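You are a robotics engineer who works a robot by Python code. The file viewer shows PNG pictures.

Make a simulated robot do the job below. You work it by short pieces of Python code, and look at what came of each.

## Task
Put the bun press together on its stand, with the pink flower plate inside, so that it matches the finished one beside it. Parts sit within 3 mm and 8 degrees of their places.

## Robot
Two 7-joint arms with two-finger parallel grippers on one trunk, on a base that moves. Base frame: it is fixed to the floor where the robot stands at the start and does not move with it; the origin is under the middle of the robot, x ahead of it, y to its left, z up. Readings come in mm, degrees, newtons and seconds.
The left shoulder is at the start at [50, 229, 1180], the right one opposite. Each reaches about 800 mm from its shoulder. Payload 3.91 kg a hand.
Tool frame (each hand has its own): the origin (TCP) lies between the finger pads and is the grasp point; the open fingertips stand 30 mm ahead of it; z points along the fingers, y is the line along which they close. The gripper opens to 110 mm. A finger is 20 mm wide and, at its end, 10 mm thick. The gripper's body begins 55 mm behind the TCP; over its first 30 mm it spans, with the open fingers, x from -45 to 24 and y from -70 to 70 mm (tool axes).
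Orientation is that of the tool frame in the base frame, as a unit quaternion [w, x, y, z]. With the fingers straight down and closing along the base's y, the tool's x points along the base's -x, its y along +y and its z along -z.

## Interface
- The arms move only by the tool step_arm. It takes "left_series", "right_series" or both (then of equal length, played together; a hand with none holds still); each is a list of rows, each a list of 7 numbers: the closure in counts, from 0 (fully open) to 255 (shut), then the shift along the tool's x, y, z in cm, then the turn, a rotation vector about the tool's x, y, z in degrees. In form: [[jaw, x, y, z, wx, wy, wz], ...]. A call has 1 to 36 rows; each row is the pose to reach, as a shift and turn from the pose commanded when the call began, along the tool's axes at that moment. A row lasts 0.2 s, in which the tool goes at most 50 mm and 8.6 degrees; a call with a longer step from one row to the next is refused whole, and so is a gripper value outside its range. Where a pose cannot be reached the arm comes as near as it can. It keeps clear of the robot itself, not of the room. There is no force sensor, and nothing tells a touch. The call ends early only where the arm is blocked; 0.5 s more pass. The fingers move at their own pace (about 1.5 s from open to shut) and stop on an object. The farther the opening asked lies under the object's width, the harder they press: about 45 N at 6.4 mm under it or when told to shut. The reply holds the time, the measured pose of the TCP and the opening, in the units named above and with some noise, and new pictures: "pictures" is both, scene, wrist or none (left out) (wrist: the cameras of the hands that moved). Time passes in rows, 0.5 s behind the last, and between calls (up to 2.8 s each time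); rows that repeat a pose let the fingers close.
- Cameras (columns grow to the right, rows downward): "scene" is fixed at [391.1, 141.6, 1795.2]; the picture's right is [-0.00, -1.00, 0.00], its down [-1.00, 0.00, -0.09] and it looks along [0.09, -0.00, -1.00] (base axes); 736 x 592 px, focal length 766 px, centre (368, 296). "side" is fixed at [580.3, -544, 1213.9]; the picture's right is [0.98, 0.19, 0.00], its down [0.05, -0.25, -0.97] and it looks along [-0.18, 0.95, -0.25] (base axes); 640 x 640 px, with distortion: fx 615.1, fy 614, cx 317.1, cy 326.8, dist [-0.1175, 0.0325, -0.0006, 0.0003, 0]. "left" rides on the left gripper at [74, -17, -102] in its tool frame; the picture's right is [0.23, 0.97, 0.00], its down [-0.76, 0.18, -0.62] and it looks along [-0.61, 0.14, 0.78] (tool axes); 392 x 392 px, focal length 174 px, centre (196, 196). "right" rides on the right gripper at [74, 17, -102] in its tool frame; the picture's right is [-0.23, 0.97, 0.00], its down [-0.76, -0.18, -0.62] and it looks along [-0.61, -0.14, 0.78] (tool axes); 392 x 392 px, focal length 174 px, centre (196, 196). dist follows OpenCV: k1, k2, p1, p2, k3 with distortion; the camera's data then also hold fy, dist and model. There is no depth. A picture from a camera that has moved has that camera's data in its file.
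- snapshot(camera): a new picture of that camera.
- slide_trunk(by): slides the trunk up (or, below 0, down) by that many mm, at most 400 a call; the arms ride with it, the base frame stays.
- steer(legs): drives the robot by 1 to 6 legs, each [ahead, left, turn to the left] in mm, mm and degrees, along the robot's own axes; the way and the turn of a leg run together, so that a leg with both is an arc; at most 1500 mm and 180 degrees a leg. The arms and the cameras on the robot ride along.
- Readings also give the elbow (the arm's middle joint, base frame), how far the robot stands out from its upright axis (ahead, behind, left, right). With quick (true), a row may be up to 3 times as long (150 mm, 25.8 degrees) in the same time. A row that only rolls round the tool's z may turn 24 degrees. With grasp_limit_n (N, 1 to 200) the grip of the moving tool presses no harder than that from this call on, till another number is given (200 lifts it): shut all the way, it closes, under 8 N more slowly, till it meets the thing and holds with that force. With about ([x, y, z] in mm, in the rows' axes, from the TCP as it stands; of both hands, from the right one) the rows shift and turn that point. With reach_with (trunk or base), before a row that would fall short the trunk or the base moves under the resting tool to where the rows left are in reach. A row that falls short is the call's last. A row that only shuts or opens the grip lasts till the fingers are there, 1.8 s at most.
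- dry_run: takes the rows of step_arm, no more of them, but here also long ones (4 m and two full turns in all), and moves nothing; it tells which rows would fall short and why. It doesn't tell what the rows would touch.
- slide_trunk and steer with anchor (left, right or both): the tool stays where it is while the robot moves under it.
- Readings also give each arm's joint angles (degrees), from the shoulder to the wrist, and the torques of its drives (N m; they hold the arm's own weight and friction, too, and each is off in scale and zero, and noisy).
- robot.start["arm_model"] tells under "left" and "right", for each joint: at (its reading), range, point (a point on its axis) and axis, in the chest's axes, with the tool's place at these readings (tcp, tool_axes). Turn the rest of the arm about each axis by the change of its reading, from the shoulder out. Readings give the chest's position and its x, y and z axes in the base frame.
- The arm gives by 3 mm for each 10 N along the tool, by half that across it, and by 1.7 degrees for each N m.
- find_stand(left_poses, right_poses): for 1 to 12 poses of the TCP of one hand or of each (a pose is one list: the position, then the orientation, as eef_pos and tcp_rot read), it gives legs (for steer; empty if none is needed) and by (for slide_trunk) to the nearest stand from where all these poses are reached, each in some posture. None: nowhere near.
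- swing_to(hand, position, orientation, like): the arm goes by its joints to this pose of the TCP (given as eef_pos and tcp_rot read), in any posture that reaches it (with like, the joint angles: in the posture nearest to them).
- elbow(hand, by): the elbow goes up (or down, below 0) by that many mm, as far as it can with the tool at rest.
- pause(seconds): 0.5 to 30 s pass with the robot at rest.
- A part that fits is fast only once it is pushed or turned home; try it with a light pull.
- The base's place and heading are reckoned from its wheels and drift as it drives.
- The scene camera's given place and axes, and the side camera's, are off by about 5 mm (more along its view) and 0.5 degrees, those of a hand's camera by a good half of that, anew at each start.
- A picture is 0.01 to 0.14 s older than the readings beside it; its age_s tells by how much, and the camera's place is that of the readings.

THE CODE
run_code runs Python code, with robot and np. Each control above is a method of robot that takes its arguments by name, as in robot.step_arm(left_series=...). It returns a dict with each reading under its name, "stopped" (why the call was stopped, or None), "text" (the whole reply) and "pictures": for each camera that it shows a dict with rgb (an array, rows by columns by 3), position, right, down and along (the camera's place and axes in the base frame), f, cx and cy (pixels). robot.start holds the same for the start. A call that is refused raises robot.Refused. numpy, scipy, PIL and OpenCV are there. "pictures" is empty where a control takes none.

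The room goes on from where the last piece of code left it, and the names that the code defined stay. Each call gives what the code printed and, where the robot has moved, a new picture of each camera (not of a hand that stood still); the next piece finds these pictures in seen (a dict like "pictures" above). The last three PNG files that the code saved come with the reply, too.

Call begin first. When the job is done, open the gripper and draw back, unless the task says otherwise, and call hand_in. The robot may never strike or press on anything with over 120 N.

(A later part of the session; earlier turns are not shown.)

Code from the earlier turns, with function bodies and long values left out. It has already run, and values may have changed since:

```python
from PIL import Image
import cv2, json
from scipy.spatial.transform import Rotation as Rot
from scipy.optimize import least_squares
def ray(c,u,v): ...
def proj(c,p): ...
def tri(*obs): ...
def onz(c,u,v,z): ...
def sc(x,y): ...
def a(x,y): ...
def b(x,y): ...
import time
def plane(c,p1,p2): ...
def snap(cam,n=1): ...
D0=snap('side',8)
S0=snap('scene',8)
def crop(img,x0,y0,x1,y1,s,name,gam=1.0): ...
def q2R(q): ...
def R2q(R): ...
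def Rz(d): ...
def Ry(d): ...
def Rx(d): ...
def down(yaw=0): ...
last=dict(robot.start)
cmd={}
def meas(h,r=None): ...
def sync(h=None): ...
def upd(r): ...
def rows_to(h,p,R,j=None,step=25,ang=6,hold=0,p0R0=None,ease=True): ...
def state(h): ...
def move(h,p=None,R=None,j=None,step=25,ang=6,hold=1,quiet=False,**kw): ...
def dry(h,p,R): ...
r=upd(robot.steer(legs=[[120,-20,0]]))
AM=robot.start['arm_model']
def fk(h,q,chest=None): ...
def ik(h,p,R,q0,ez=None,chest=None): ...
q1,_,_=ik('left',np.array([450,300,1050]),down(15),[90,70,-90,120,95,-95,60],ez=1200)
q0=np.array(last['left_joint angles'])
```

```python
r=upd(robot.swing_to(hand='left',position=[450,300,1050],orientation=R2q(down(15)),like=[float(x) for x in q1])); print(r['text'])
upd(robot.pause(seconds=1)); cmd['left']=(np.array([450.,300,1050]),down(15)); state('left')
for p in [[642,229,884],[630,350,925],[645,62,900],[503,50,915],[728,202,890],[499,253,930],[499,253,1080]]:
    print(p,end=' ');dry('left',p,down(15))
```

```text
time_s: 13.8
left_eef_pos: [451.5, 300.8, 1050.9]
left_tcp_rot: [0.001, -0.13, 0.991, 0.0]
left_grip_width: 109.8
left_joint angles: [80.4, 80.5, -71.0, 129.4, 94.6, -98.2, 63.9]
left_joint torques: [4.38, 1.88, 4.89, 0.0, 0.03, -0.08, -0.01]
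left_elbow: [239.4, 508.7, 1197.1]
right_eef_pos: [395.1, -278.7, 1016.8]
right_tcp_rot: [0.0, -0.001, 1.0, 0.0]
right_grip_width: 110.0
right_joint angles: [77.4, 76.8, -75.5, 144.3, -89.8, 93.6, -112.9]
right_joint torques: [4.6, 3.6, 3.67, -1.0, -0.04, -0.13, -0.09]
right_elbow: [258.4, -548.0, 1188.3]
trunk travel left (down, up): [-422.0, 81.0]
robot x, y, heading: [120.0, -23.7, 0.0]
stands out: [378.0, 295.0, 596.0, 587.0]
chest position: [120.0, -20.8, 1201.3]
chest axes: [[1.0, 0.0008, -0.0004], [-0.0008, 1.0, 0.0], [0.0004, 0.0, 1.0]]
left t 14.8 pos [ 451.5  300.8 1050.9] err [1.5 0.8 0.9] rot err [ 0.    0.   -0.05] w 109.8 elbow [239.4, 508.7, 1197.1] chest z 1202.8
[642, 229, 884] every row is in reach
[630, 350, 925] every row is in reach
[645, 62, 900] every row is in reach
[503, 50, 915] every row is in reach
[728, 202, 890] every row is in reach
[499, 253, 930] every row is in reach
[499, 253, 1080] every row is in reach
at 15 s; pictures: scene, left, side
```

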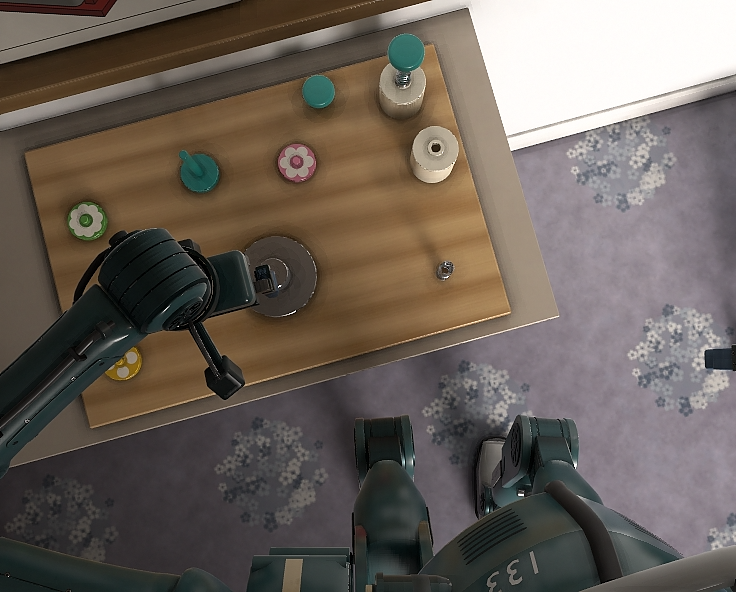

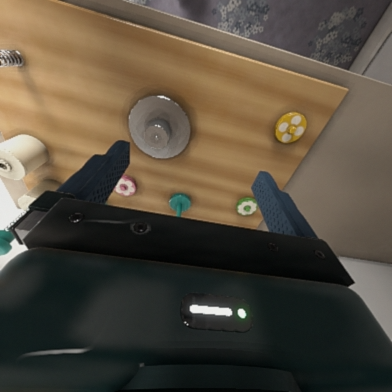

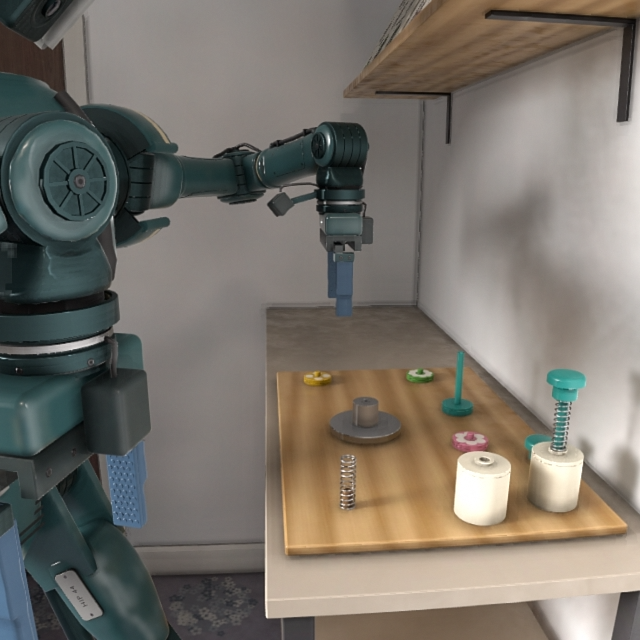

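```python
_move=move
def move(h,p=None,R=None,j=None,tol=4,**kw):
    r=_move(h,p,R,j,**kw)
    if np.linalg.norm(meas(h)[0]-cmd[h][0])>tol: print('OFF:',r['text'][:400]); raise RuntimeError('off')
    return r
views=[]
def view(h='left',n=2,keep=True):
    upd(robot.pause(seconds=0.5))
    c=snap(h,n);c['tcp']=meas(h);c['jaw']=last[h+'_grip_width']
    if keep: views.append(c)
    return c
def sheet(cs,name,cols=3,box=(0,0,392,260),s=1.6):
    ims=[np.array(Image.fromarray(c['rgb'].clip(0,255).astype(np.uint8)).crop(box).resize((int((box[2]-box[0])*s),int((box[3]-box[1])*s)),Image.LANCZOS)) for c in cs]
    while len(ims)%cols: ims.append(ims[0]*0)
    Image.fromarray(np.vstack([np.hstack(ims[i:i+cols]) for i in range(0,len(ims),cols)])).save(name)
for p,yaw in [([499,253,1020],15),([499,253,960],15),([499,253,960],-40),([499,253,960],60),([560,240,1010],60),([560,240,1010],-30)]:
    move('left',p,down(yaw),ang=8);view()
sheet(views,'a.png')
print({k:v for k,v in views[-1].items() if k!='rgb'})
```

```text
left t 15.8 pos [ 497.6  251.4 1020.7] err [-1.4 -1.6  0.7] rot err [ 0.    0.   -0.05] w 109.8 elbow [309.0, 481.6, 1176.9] chest z 1202.8
left t 17.3 pos [498.8 253.2 960.2] err [-0.2  0.2  0.2] rot err [ 0.    0.   -0.05] w 109.8 elbow [306.9, 481.5, 1156.0] chest z 1202.8
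left t 19.6 pos [499.  254.1 960.3] err [0.  1.1 0.3] rot err [-0.25 -0.03  0.12] w 109.8 elbow [304.9, 487.5, 1164.1] chest z 1198.5
left t 23.0 pos [499.2 251.7 960.2] err [ 0.2 -1.3  0.2] rot err [ 0.21 -0.14  0.16] w 109.8 elbow [305.4, 483.5, 1153.6] chest z 1197.2
left t 24.8 pos [ 559.5  239.4 1009.9] err [-0.5 -0.6 -0.1] rot err [0.26 0.02 0.  ] w 109.8 elbow [356.8, 454.4, 1162.9] chest z 1197.2
left t 28.2 pos [ 561.1  240.7 1010. ] err [1.1 0.7 0. ] rot err [ 0.14  0.08 -0.27] w 109.8 elbow [354.5, 456.3, 1168.2] chest z 1197.0
{'position': array([ 489. ,  261.8, 1113.6]), 'right': array([2.893e-01, 9.573e-01, 4.000e-04]), 'down': array([ 0.7498, -0.2269,  0.6215]), 'along': array([ 0.595 , -0.1795, -0.7834]), 'f': 174.2, 'cx': 196.0, 'cy': 196.0, 'age_s': 0.089, 'tcp': (array([ 561.1,  240.7, 1010.3]), array([[-8.65867923e-01,  5.00268936e-01, -1.93154029e-03],
       [ 5.00268936e-01,  8.65869923e-01,  5.17876745e-04],
       [ 1.93154029e-03, -5.17876745e-04, -9.99998000e-01]])), 'jaw': 109.8}
at 29 s; pictures: scene, left, side, a.png
```

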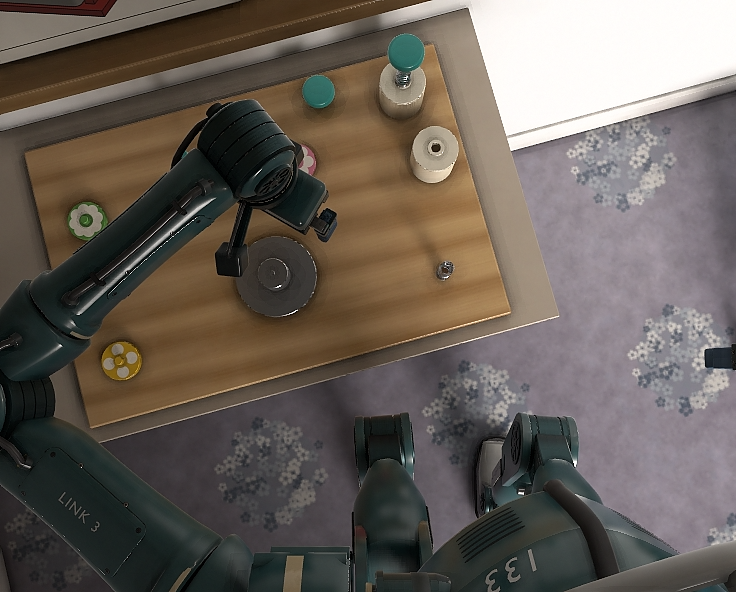

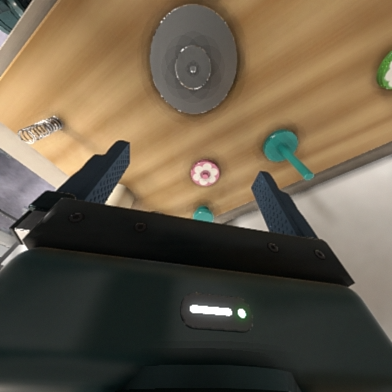

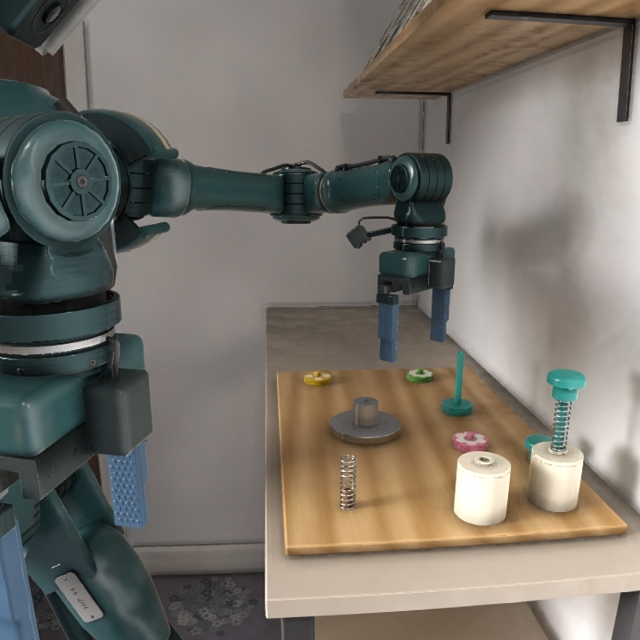

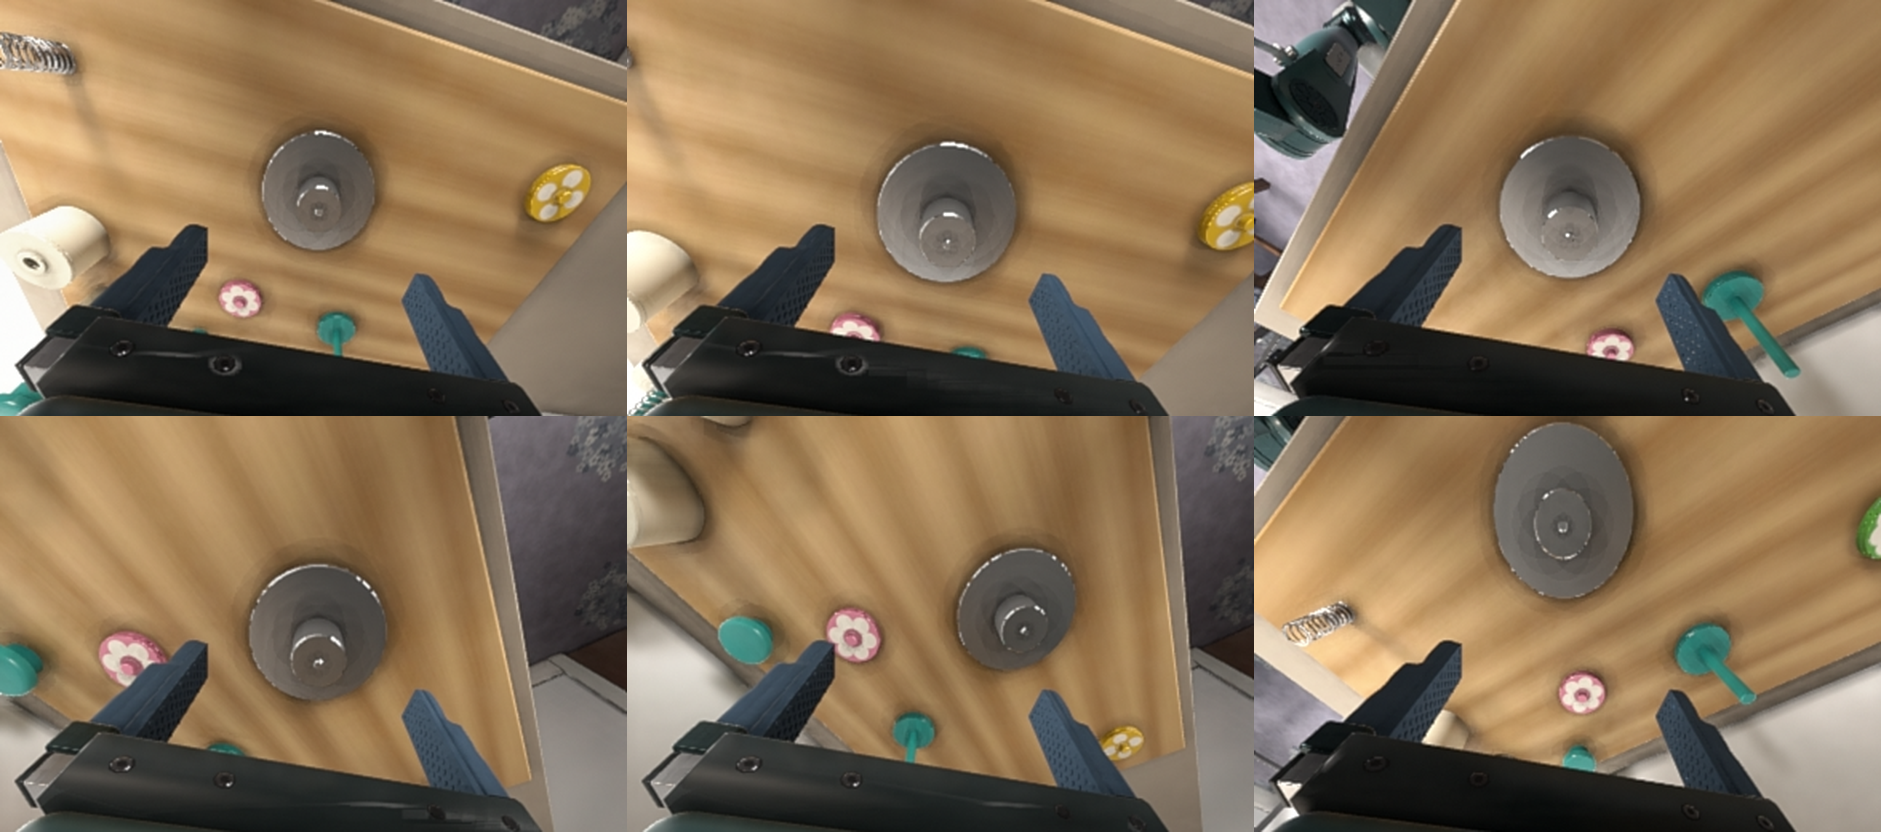

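```python
n0=len(views)
for p,yaw in [([630,350,1020],15),([630,350,1020],-35),([642,229,1010],-35),([642,229,930],-35),([642,229,930],15),([642,229,930],60),([642,229,1020],15),([560,130,1020],15),([620,62,1020],15),([503,50,975],15),([503,50,975],-35),([503,50,975],50)]:
    move('left',p,down(yaw),ang=8);view()
sheet(views[n0:n0+6],'a.png');sheet(views[n0+6:],'b.png')
```

```text
left t 30.2 pos [ 630.9  350.5 1019.5] err [ 0.9  0.5 -0.5] rot err [-0.16  0.33  0.06] w 109.8 elbow [353.5, 458.0, 1173.4] chest z 1196.9
left t 32.6 pos [ 630.2  348.9 1019.5] err [ 0.2 -1.1 -0.5] rot err [ 0.22 -0.07 -0.17] w 109.8 elbow [351.3, 460.8, 1176.0] chest z 1194.9
left t 34.6 pos [ 642.2  230.2 1009.7] err [ 0.2  1.2 -0.3] rot err [ 0.22 -0.07  0.2 ] w 109.8 elbow [404.8, 410.5, 1164.3] chest z 1195.6
left t 36.3 pos [642.8 229.1 930.2] err [0.8 0.1 0.2] rot err [ 0.11 -0.03 -0.02] w 109.8 elbow [400.7, 406.6, 1137.0] chest z 1196.7
left t 38.8 pos [642.7 229.  930.2] err [0.7 0.  0.2] rot err [0.11 0.01 0.17] w 109.8 elbow [398.4, 404.6, 1129.6] chest z 1196.4
left t 40.9 pos [641.9 230.9 931.3] err [-0.1  1.9  1.3] rot err [0.04 0.16 0.16] w 109.8 elbow [397.0, 405.1, 1121.7] chest z 1198.0
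left t 43.0 pos [ 642.8  227.4 1020.7] err [ 0.8 -1.6  0.7] rot err [ 0.01 -0.11  0.06] w 109.8 elbow [405.0, 409.1, 1165.2] chest z 1195.1
left t 45.1 pos [ 558.6  130.  1019.2] err [-1.4 -0.  -0.8] rot err [ 0.03 -0.23  0.06] w 109.8 elbow [417.1, 393.4, 1153.4] chest z 1195.2
left t 47.0 pos [ 620.5   62.2 1019.4] err [ 0.5  0.2 -0.6] rot err [-0.11 -0.01  0.06] w 109.8 elbow [462.2, 313.3, 1159.6] chest z 1195.5
left t 49.1 pos [503.9  49.7 974.7] err [ 0.9 -0.3 -0.3] rot err [ 0.01 -0.11  0.06] w 109.8 elbow [439.8, 339.9, 1123.7] chest z 1199.7
left t 51.4 pos [502.5  51.9 974.4] err [-0.5  1.9 -0.6] rot err [-0.22  0.07 -0.28] w 109.8 elbow [441.7, 344.4, 1136.2] chest z 1198.2
left t 54.5 pos [502.6  51.5 974.4] err [-0.4  1.5 -0.6] rot err [-0.06 -0.15  0.05] w 109.8 elbow [440.8, 338.1, 1116.5] chest z 1195.7
at 55 s; pictures: scene, left, side, a.png, b.png
```

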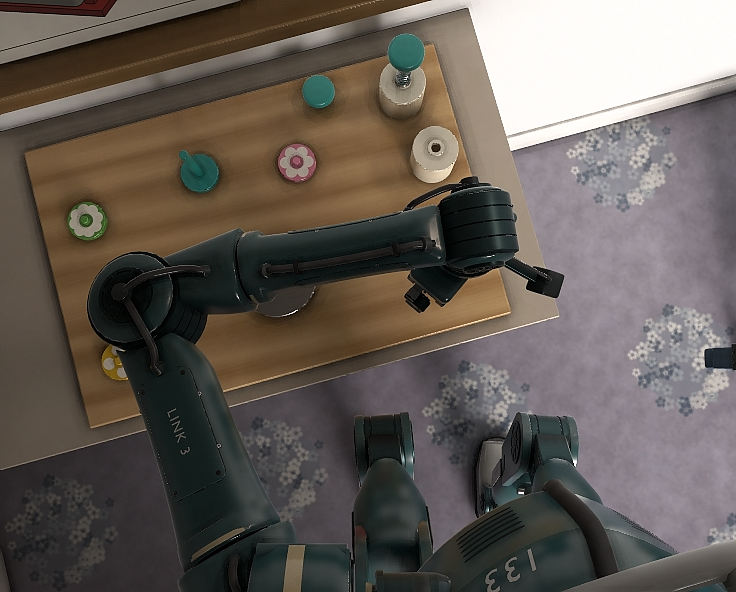

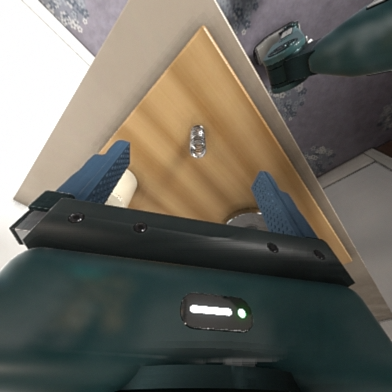

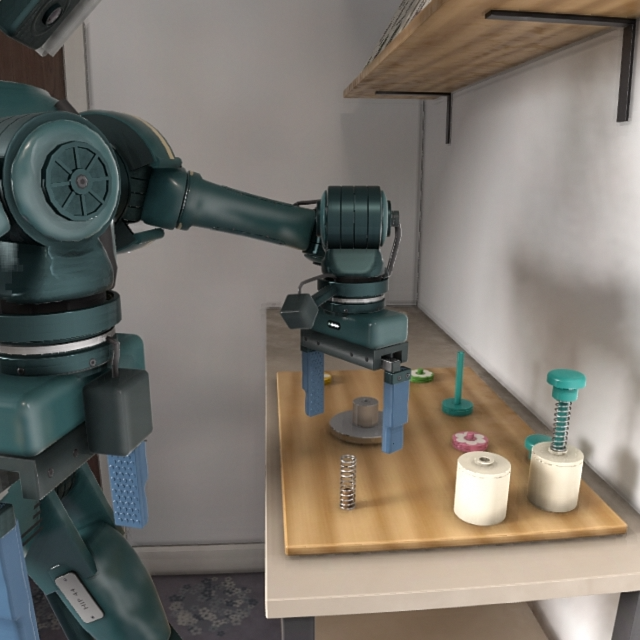

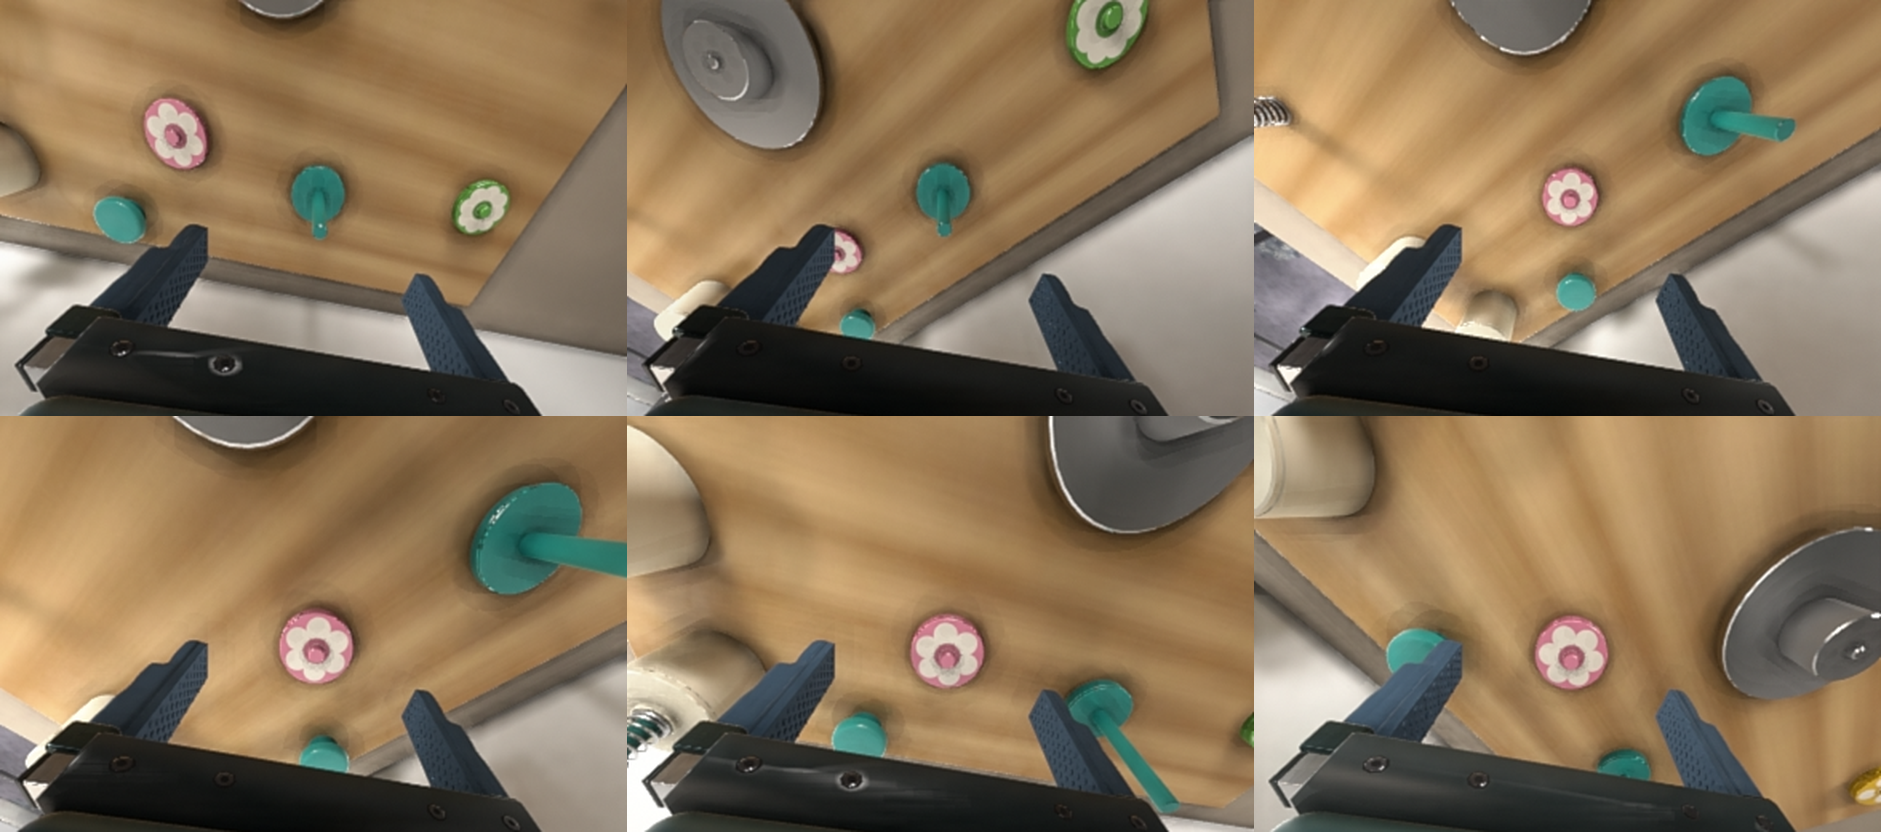

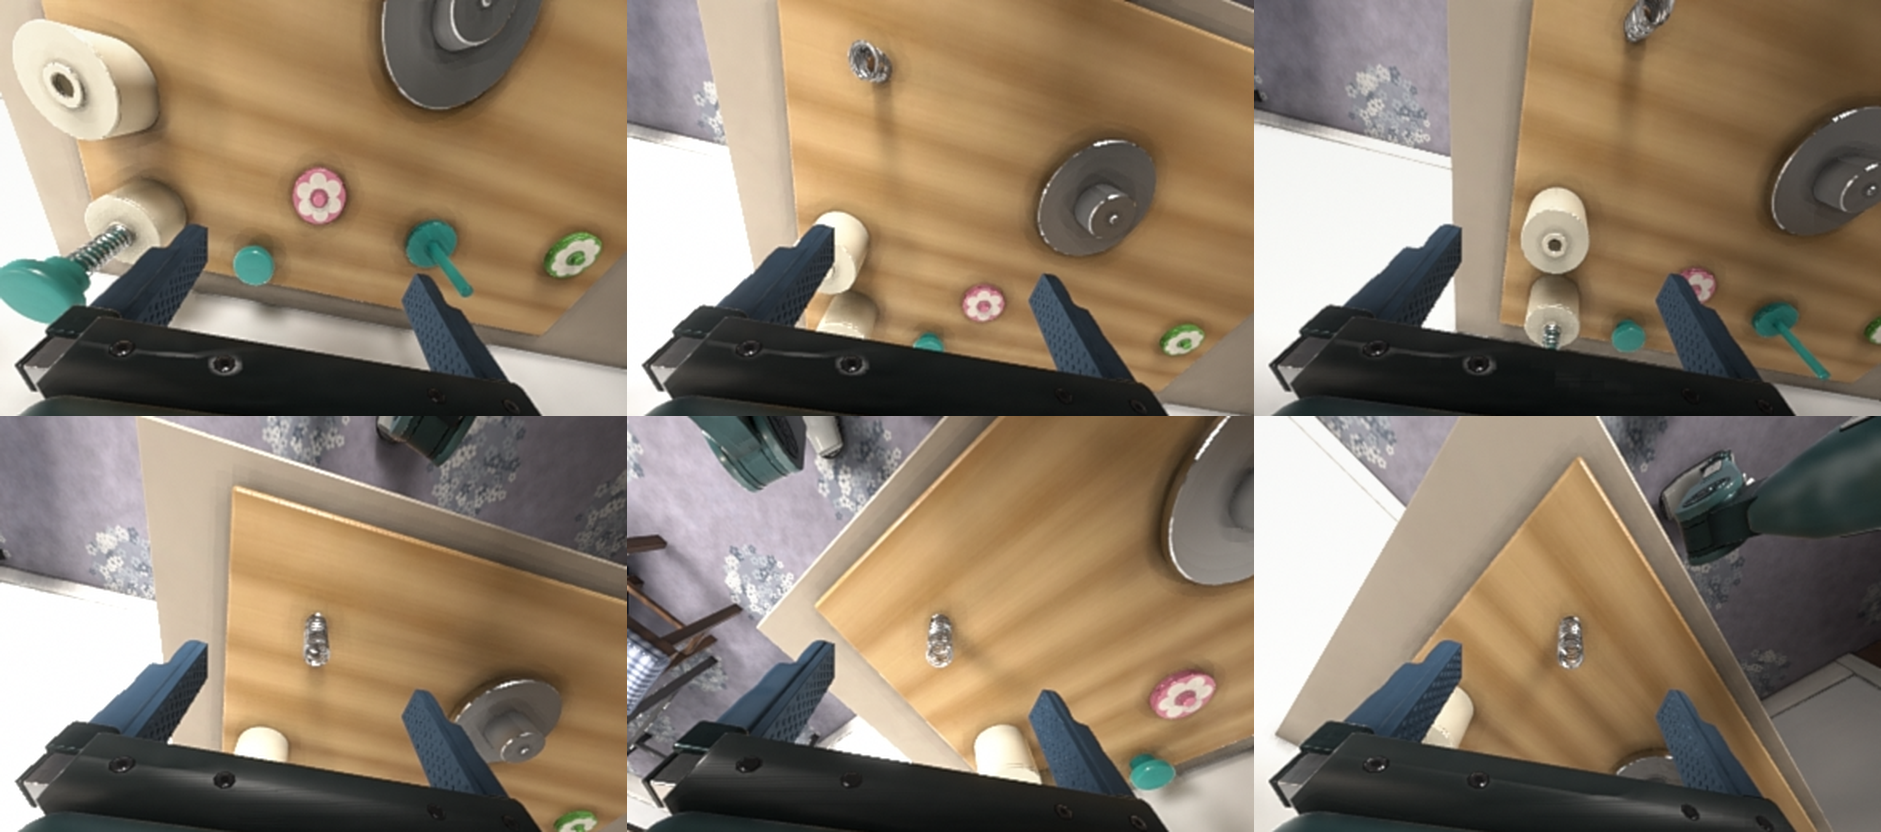

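```python
from scipy.ndimage import map_coordinates, gaussian_filter
import copy
# model: name -> x,y,[ [r,z0,z1],... ]
M={'stand':[499,253,[[48.5,852,861],[17.5,861,897]]],
   'pink':[642.4,228.7,[[23,852,864],[4.5,864,873]]],
   'green':[568.7,485.3,[[23,852,864]]],
   'yellow':[397.2,438.5,[[23,852,864]]],
   'plunger':[630,350,[[23,852,867],[4.5,867,949]]],
   'barrel':[645.4,62,[[27,852,913]]],
   'cap':[727.8,202.1,[[12,852,870],[19.5,870,882]]],
   'fin':[727.4,100.2,[[27,852,913],[12,973,991],[19.5,991,1003]]]}
CAL={'left':np.zeros(6),'side':np.zeros(6),'scene':np.zeros(6),'right':np.zeros(6)}
def cal(c,k,d=None):
    d=CAL[k] if d is None else d
    A=np.array([c['right'],c['down'],c['along']],float).T
    u,_,vt=np.linalg.svd(A);A=u@vt
    A2=A@Rot.from_rotvec(d[3:],degrees=True).as_matrix()
    o=dict(c);o['position']=np.array(c['position'])+A@d[:3];o['right'],o['down'],o['along']=A2.T
    return o
gm=np.zeros((392,392),np.uint8)
cv2.fillPoly(gm,[np.array([[0,215],[40,188],[56,187],[92,152],[114,137],[133,138],[133,166],[116,200],[260,214],[248,186],[259,167],[272,169],[292,192],[322,234],[392,260],[392,392],[0,392]])],1)
def occl(o,P,cyls,eps=1.0):
    # True where segment o->P passes through a cylinder
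    out=np.zeros(len(P),bool)
    for (x,y,r,z0,z1) in cyls:
        d=P-o
        a=d[:,0]**2+d[:,1]**2;b=2*((o[0]-x)*d[:,0]+(o[1]-y)*d[:,1]);c=(o[0]-x)**2+(o[1]-y)**2-(r+eps)**2
        D=b*b-4*a*c;s=np.sqrt(np.maximum(D,0));t0=(-b-s)/(2*a+1e-12);t1=(-b+s)/(2*a+1e-12)
        ta=(z0-o[2])/d[:,2];tb=(z1+eps-o[2])/d[:,2]
        lo=np.maximum(np.maximum(t0,np.minimum(ta,tb)),0);hi=np.minimum(np.minimum(t1,np.maximum(ta,tb)),0.995)
        out|=(D>0)&(lo<hi)
    return out
def sil(o,x,y,r,z0,z1,n=40):
    # returns (angle, height fraction) of silhouette samples
    d=np.hypot(o[0]-x,o[1]-y);a0=np.arctan2(o[1]-y,o[0]-x)
    th=np.linspace(0,2*np.pi,n,endpoint=False);near=d*np.cos(th-a0)>r
    A=list(th);H=[0. if k else 1. for k in near]
    if o[2]<z0: H=[1-h for h in H]
    if d>r:
        m=max(1,int((z1-z0)/5))
        for s in(-1,1):
            for i in range(m):A.append(a0+s*np.arccos(r/d));H.append((i+.5)/m)
    return np.array(A),np.array(H)
def cpt(x,y,r,z0,z1,A,H): return np.stack([x+r*np.cos(A),y+r*np.sin(A),z0+(z1-z0)*H],-1)
def normals(c,x,y,r,z0,z1,A,H):
    uv=proj(c,cpt(x,y,r,z0,z1,A,H));rim=(H==0)|(H==1)
    t=proj(c,cpt(x,y,r,z0,z1,A+0.01*rim,H+0.01*(~rim)))-uv
    n=np.stack([t[:,1],-t[:,0]],-1);n/=np.linalg.norm(n,axis=1,keepdims=True)
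    return uv,n
def edge(img,uv,n,w=3,thr=6):
    s=np.arange(-w-1,w+1.01,0.25)
    t=np.stack([-n[:,1],n[:,0]],-1)
    pr=0
    for k in(-0.7,0,0.7):
        p=uv[:,None,:]+s[None,:,None]*n[:,None,:]+k*t[:,None,:]-0.5
        pr=pr+np.stack([map_coordinates(img[...,i],[p[...,1],p[...,0]],order=1,mode='nearest') for i in range(img.shape[2])],-1)/3
    g=np.linalg.norm(pr[:,8:]-pr[:,:-8],axis=-1)/2;ss=s[4:-4]
    i=g.argmax(1);off=np.zeros(len(uv));ok=np.zeros(len(uv),bool)
    for k in range(len(uv)):
        if 0<i[k]<len(ss)-1 and g[k,i[k]]>thr:
            m=(np.abs(ss-ss[i[k]])<=1.25);wv=np.maximum(g[k]-0.6*g[k,i[k]],0)*m
            off[k]=(wv*ss).sum()/wv.sum();ok[k]=True
    return uv+off[:,None]*n,ok
def feat(rgb):
    rgb=np.asarray(rgb,float)+8;s=rgb.sum(-1,keepdims=True)
    return np.concatenate([rgb/s*450,np.log(s)*25],-1)
def collect(c,k,M,names=None,w=3,mask=None):
    cc=cal(c,k);o=cc['position'];F=feat(c['rgb']);obs=[]
    allc=[((nm,i),(m[0],m[1],*cy)) for nm,m in M.items() for i,cy in enumerate(m[2])]
    for key,cy in allc:
        if names and key[0] not in names and key not in names: continue
        A,H=sil(o,*cy,n=40 if cy[2]>8 else 10);Pp=cpt(*cy,A,H)
        if ((Pp-o)@cc['along']).min()<30: continue
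        uv,n=normals(cc,*cy,A,H);h,wd=F.shape[:2]
        ok=(uv[:,0]>6)&(uv[:,0]<wd-6)&(uv[:,1]>6)&(uv[:,1]<h-6)
        mk=gm if (mask is None and k=='left') else mask
        if mk is not None: ok&=mk[uv[:,1].clip(0,h-1).astype(int),uv[:,0].clip(0,wd-1).astype(int)]==0
        ok&=~occl(o,Pp,[b for a,b in allc if a!=key],eps=1.5)
        if key[1]>0: # skip where the same part lies behind
            ok&=~occl(o,o+(Pp-o)*1.6,[b for a,b in allc if a!=key and a[0]==key[0]],eps=2)
        if ok.sum()<2: continue
        e,k2=edge(F,uv[ok],n[ok],w)
        if k2.sum()<2: continue
        obs.append((key,A[ok][k2],H[ok][k2],e[k2],n[ok][k2]))
    return obs
def draw(c,k,M,box,s,name=None,obs=None):
    cc=cal(c,k);x0,y0,x1,y1=box
    im=np.array(Image.fromarray(c['rgb'].clip(0,255).astype(np.uint8)).crop(box).resize((int((x1-x0)*s),int((y1-y0)*s)),Image.LANCZOS))
    th=np.linspace(0,2*np.pi,60)
    for nm,m in M.items():
        for r,z0,z1 in m[2]:
            for hh in(0,1):
                Pp=cpt(m[0],m[1],r,z0,z1,th,th*0+hh)
                if ((Pp-cc['position'])@cc['along']).min()<20: continue
                uv=(proj(cc,Pp)-[x0,y0])*s-0.5
                if np.abs(uv).max()>1e4: continue
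                for p in uv: cv2.circle(im,(int(round(p[0])),int(round(p[1]))),1,(255,0,0) if hh else (0,0,255),-1)
    for ob in obs or []:
        for p in (ob[3]-[x0,y0])*s-0.5: cv2.circle(im,(int(round(p[0])),int(round(p[1]))),2,(0,255,0),-1)
    if name: Image.fromarray(im).save(name)
    return im
VS=[(v,'left') for v in views]+[(D0,'side'),(S0,'scene')]
def bundle(VS,M,w=3,percam=0.0):
    OB=[collect(c,k,M,w=w) for c,k in VS]
    names=list(M);cams=sorted({k for c,k in VS})
    def pack():
        x=[M['stand'][2][0][1]]
        for nm in names:
            x+=M[nm][:2]
            for cy in M[nm][2]:x+=cy
        for k in cams:x+=list(CAL[k])
        return np.array(x,float)
    def unpack(x):
        i=1;m={}
        for nm in names:
            cy=[list(x[i+2+3*j:i+5+3*j]) for j in range(len(M[nm][2]))];cy[0][1]=x[0]
            m[nm]=[x[i],x[i+1],cy];i+=2+3*len(cy)
        cl={k:x[i+6*j:i+6*j+6] for j,k in enumerate(cams)}
        return m,cl
    x0=pack()
    def res(x,split=False):
        m,cl=unpack(x);out=[]
        for (c,k),ob in zip(VS,OB):
            cc=cal(c,k,cl[k]);Pp=np.vstack([cpt(m[key[0]][0],m[key[0]][1],*m[key[0]][2][key[1]],A,H) for key,A,H,e,n in ob])
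            out.append(((proj(cc,Pp)-np.vstack([o[3] for o in ob]))*np.vstack([o[4] for o in ob])).sum(1))
        if split:return out
        out.append((x-x0)*0.1)
        for k in cams: out.append(cl[k]/np.array([5,5,5,.5,.5,.5])*0.5)
        return np.concatenate(out)
    s=least_squares(res,x0,loss='soft_l1',f_scale=0.4,max_nfev=25)
    m,cl=unpack(s.x);CAL.update(cl)
    print('med res',[round(float(np.median(np.abs(r))),2) for r in res(s.x,True)])
    return m
t=time.time()
for w in(5,3,2): M=bundle(VS,M,w)
print(time.time()-t)
def showM(M):
    for k,v in M.items():print(k,np.round(v[:2],1),np.round(v[2],1).tolist())
showM(M);print({k:v.round(2) for k,v in CAL.items()})
draw(D0,'side',M,(300,340,620,540),5,'a.png',collect(D0,'side',M))
draw(views[12],'left',M,(0,0,392,230),4,'b.png',collect(views[12],'left',M))
draw(S0,'scene',M,(160,20,480,330),4,'c.png',collect(S0,'scene',M));
```

```text
med res [0.39, 0.54, 0.58, 0.5, 0.25, 0.36, 0.67, 0.45, 0.48, 0.43, 0.35, 0.38, 0.46, 0.36, 0.34, 0.3, 0.94, 0.78, 0.3, 0.26]
med res [0.36, 0.43, 0.62, 0.56, 0.24, 0.33, 0.58, 0.34, 0.36, 0.4, 0.38, 0.36, 0.47, 0.32, 0.42, 0.32, 0.73, 0.75, 0.22, 0.21]
med res [0.32, 0.4, 0.59, 0.53, 0.26, 0.31, 0.53, 0.32, 0.35, 0.38, 0.37, 0.41, 0.47, 0.29, 0.47, 0.36, 0.55, 0.51, 0.19, 0.2]
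29.565218687057495
stand [497.1 256.1] [[49.8, 852.8, 863.1], [17.2, 861.0, 895.5]]
pink [640.7 231.8] [[23.5, 852.8, 860.7], [4.2, 864.0, 870.4]]
green [566.7 493.5] [[23.6, 852.8, 860.4]]
yellow [394.5 443.9] [[22.2, 852.8, 855.3]]
plunger [627.4 353.8] [[23.5, 852.8, 862.1], [4.5, 868.7, 944.3]]
barrel [643.6  62.5] [[27.7, 852.8, 910.8]]
cap [727.2 204.3] [[12.3, 852.8, 870.1], [19.4, 868.1, 875.9]]
fin [725.8 101.2] [[27.7, 852.8, 910.5], [12.3, 974.3, 991.0], [19.5, 990.9, 998.7]]
{'left': array([ 0.33, -0.12,  0.53, -0.05,  0.  , -0.11]), 'side': array([ 2.63,  5.56,  7.21,  0.19, -0.13,  0.22]), 'scene': array([ 1.28, -1.07, -5.5 , -0.33, -0.16, -0.05]), 'right': array([0., 0., 0., 0., 0., 0.])}
at 55 s; pictures: a.png, b.png, c.png
```

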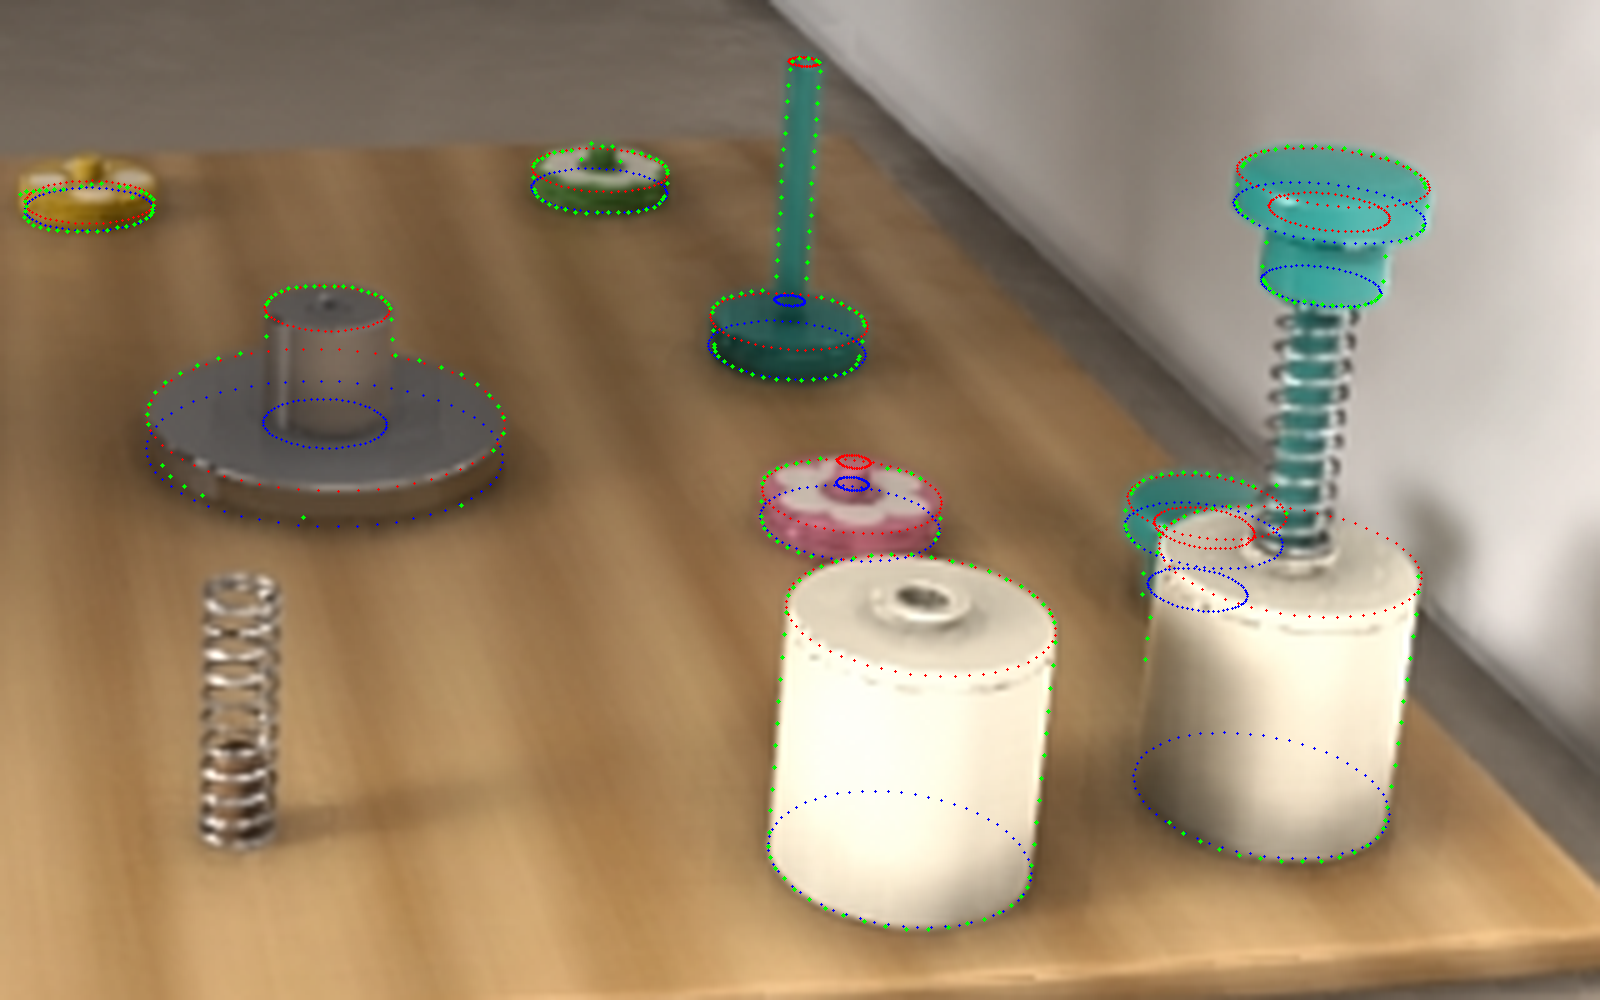

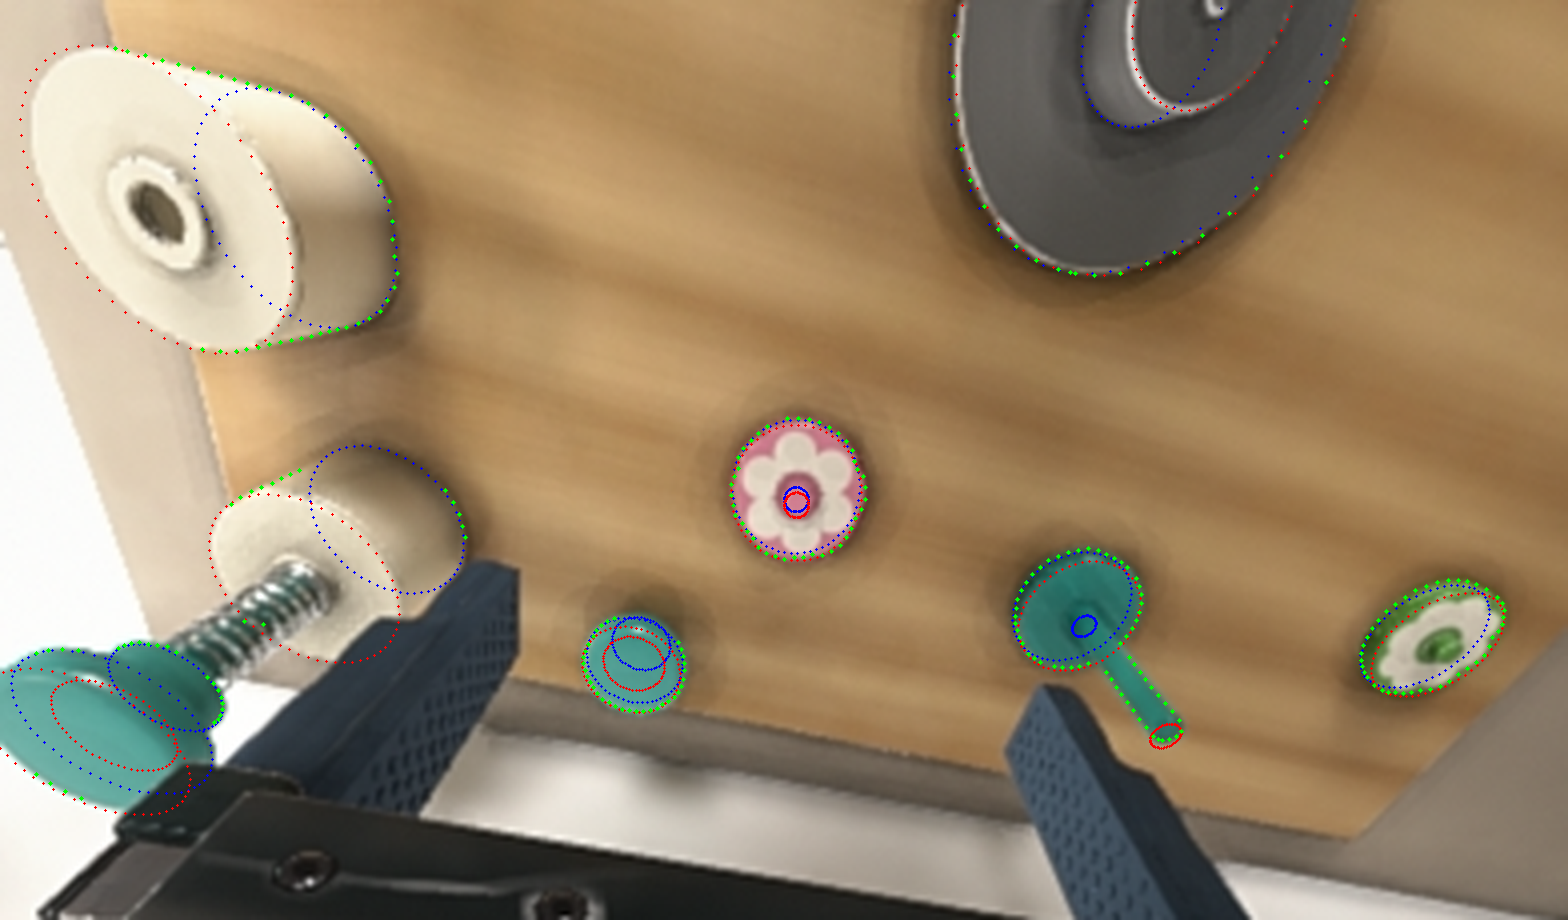

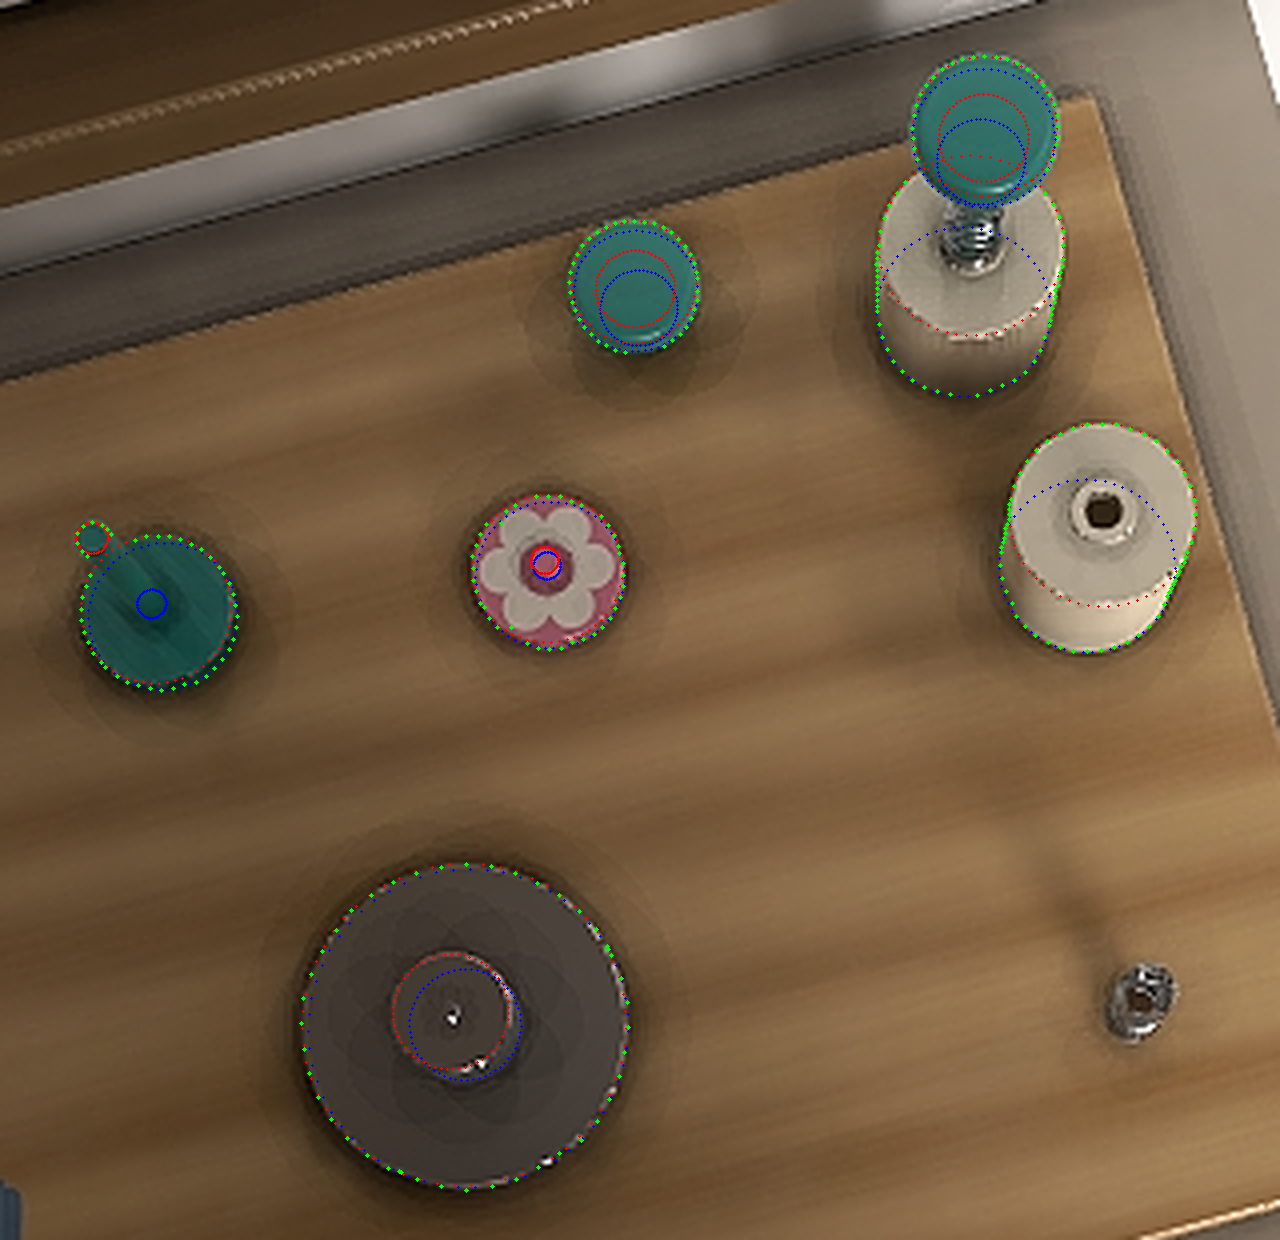

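```python
M.pop('yellow',None)
FIL={'stand':1.0,'pink':1.5,'green':1.5,'plunger':1.5,'barrel':1.5,'cap':2.5,'fin':2.0}
def spt(o,x,y,r,z0,z1,A,H,f):
    # silhouette point on a cylinder with rounded rims
    f=min(f,r*0.5);rim=(H==0)|(H==1)
    P=cpt(x,y,r-f,z0+f,z1-f,A,H);er=np.stack([np.cos(A),np.sin(A),0*A],-1);et=np.stack([-np.sin(A),np.cos(A),0*A],-1)
    n=np.cross(P-o,et);n/=np.linalg.norm(n,axis=1,keepdims=True)
    out=er+np.outer(2*H-1,[0,0,1]);n*=np.sign((n*out).sum(1))[:,None]
    n[~rim]=er[~rim]
    return P+f*n
def bundle(VS,M,w=3,per=0.0):
    OB=[collect(c,k,M,w=w) for c,k in VS]
    names=list(M);cams=sorted({k for c,k in VS})
    x=[M['stand'][2][0][1]]
    for nm in names:
        x+=list(M[nm][:2])
        for cy in M[nm][2]:x+=cy
    for k in cams:x+=list(CAL[k])
    nb=len(x)
    if per: x+=[0]*(3*len(VS))
    x0=np.array(x,float)
    def unpack(x):
        i=1;m={}
        for nm in names:
            cy=[list(x[i+2+3*j:i+5+3*j]) for j in range(len(M[nm][2]))];cy[0][1]=x[0]
            m[nm]=[x[i],x[i+1],cy];i+=2+3*len(cy)
        return m,{k:x[i+6*j:i+6*j+6] for j,k in enumerate(cams)}
    def res(x,split=False):
        m,cl=unpack(x);out=[]
        for i,((c,k),ob) in enumerate(zip(VS,OB)):
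            cc=cal(c,k,cl[k])
            if per and k=='left': cc['position']=cc['position']+x[nb+3*i:nb+3*i+3]
            Pp=np.vstack([spt(cc['position'],m[key[0]][0],m[key[0]][1],*m[key[0]][2][key[1]],A,H,FIL[key[0]]) for key,A,H,e,n in ob])
            out.append(((proj(cc,Pp)-np.vstack([o[3] for o in ob]))*np.vstack([o[4] for o in ob])).sum(1))
        if split:return out
        out.append((x-x0)[:nb]*0.1)
        if per: out.append(x[nb:]*per)
        for k in cams: out.append(cl[k]/np.array([5,5,5,.5,.5,.5])*0.5)
        return np.concatenate(out)
    s=least_squares(res,x0,loss='soft_l1',f_scale=0.4,max_nfev=15)
    m,cl=unpack(s.x);CAL.update(cl)
    print('med res',[round(float(np.median(np.abs(r))),2) for r in res(s.x,True)])
    if per:
        for i,(c,k) in enumerate(VS):
            if k=='left':print(i,c['tcp'][0],s.x[nb+3*i:nb+3*i+3].round(1))
    return m
M=bundle(VS,M,2,per=0.7);showM(M);print({k:v.round(2) for k,v in CAL.items()})
```

```text
med res [0.17, 0.19, 0.2, 0.27, 0.19, 0.18, 0.17, 0.25, 0.18, 0.3, 0.16, 0.21, 0.21, 0.23, 0.13, 0.19, 0.15, 0.1, 0.14, 0.16]
0 [ 498.   251.4 1020.8] [-0.1  0.9 -0.1]
1 [498.7 253.1 960.4] [-0.1 -0.2 -0.9]
2 [499.1 254.1 960.4] [-1.  -0.6 -0.4]
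3 [499.2 251.6 960. ] [0.1 0.3 0.8]
4 [ 559.5  239.3 1009.6] [-0.1  0.   0. ]
5 [ 561.1  240.7 1010.3] [ 0.2 -0.2 -0.6]
6 [ 631.8  350.4 1020.3] [-0.8  0.2 -1.2]
7 [ 630.1  349.  1019.5] [ 0.4 -0.3 -0.6]
8 [ 642.3  230.2 1009.7] [0.4 0.9 1.1]
9 [642.3 229.1 930.6] [-0.1 -0.1  0.4]
10 [642.6 228.6 930.1] [-0.5  0.2 -0.2]
11 [642.1 230.6 931.5] [ 0.4 -0.5 -0. ]
12 [ 642.9  227.5 1020.4] [ 0.6 -0.2  1.3]
13 [ 559.   130.3 1019.1] [ 0.5 -0.3  0.1]
14 [ 620.4   62.1 1019.2] [-0.6 -0.2 -1.1]
15 [503.8  49.8 974.7] [-0.9 -0.5  0.1]
16 [502.5  52.  974.4] [0.5 0.3 1.7]
17 [502.6  51.8 974.4] [0.2 1.2 0.4]
stand [497.1 256. ] [[49.9, 851.2, 862.8], [17.4, 861.0, 894.8]]
pink [640.9 231.8] [[23.7, 851.2, 861.2], [4.2, 864.0, 870.4]]
green [566.6 493.2] [[23.9, 851.2, 860.0]]
plunger [627.3 353.6] [[23.6, 851.2, 862.4], [4.5, 868.9, 944.3]]
barrel [644.   62.5] [[27.7, 851.2, 911.3]]
cap [727.5 204.4] [[12.8, 851.2, 870.1], [19.7, 866.5, 877.1]]
fin [726.2 101.1] [[27.7, 851.2, 911.7], [12.3, 974.1, 990.9], [19.4, 990.6, 1000.0]]
{'left': array([ 0.39, -0.07,  1.01,  0.02, -0.05, -0.18]), 'side': array([ 1.42,  3.87,  4.94,  0.01, -0.12, -0.01]), 'scene': array([ 0.51, -0.12, -4.96, -0.26, -0.1 , -0.1 ]), 'right': array([0., 0., 0., 0., 0., 0.])}
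at 55 s; pictures: none, as the robot has not moved
```

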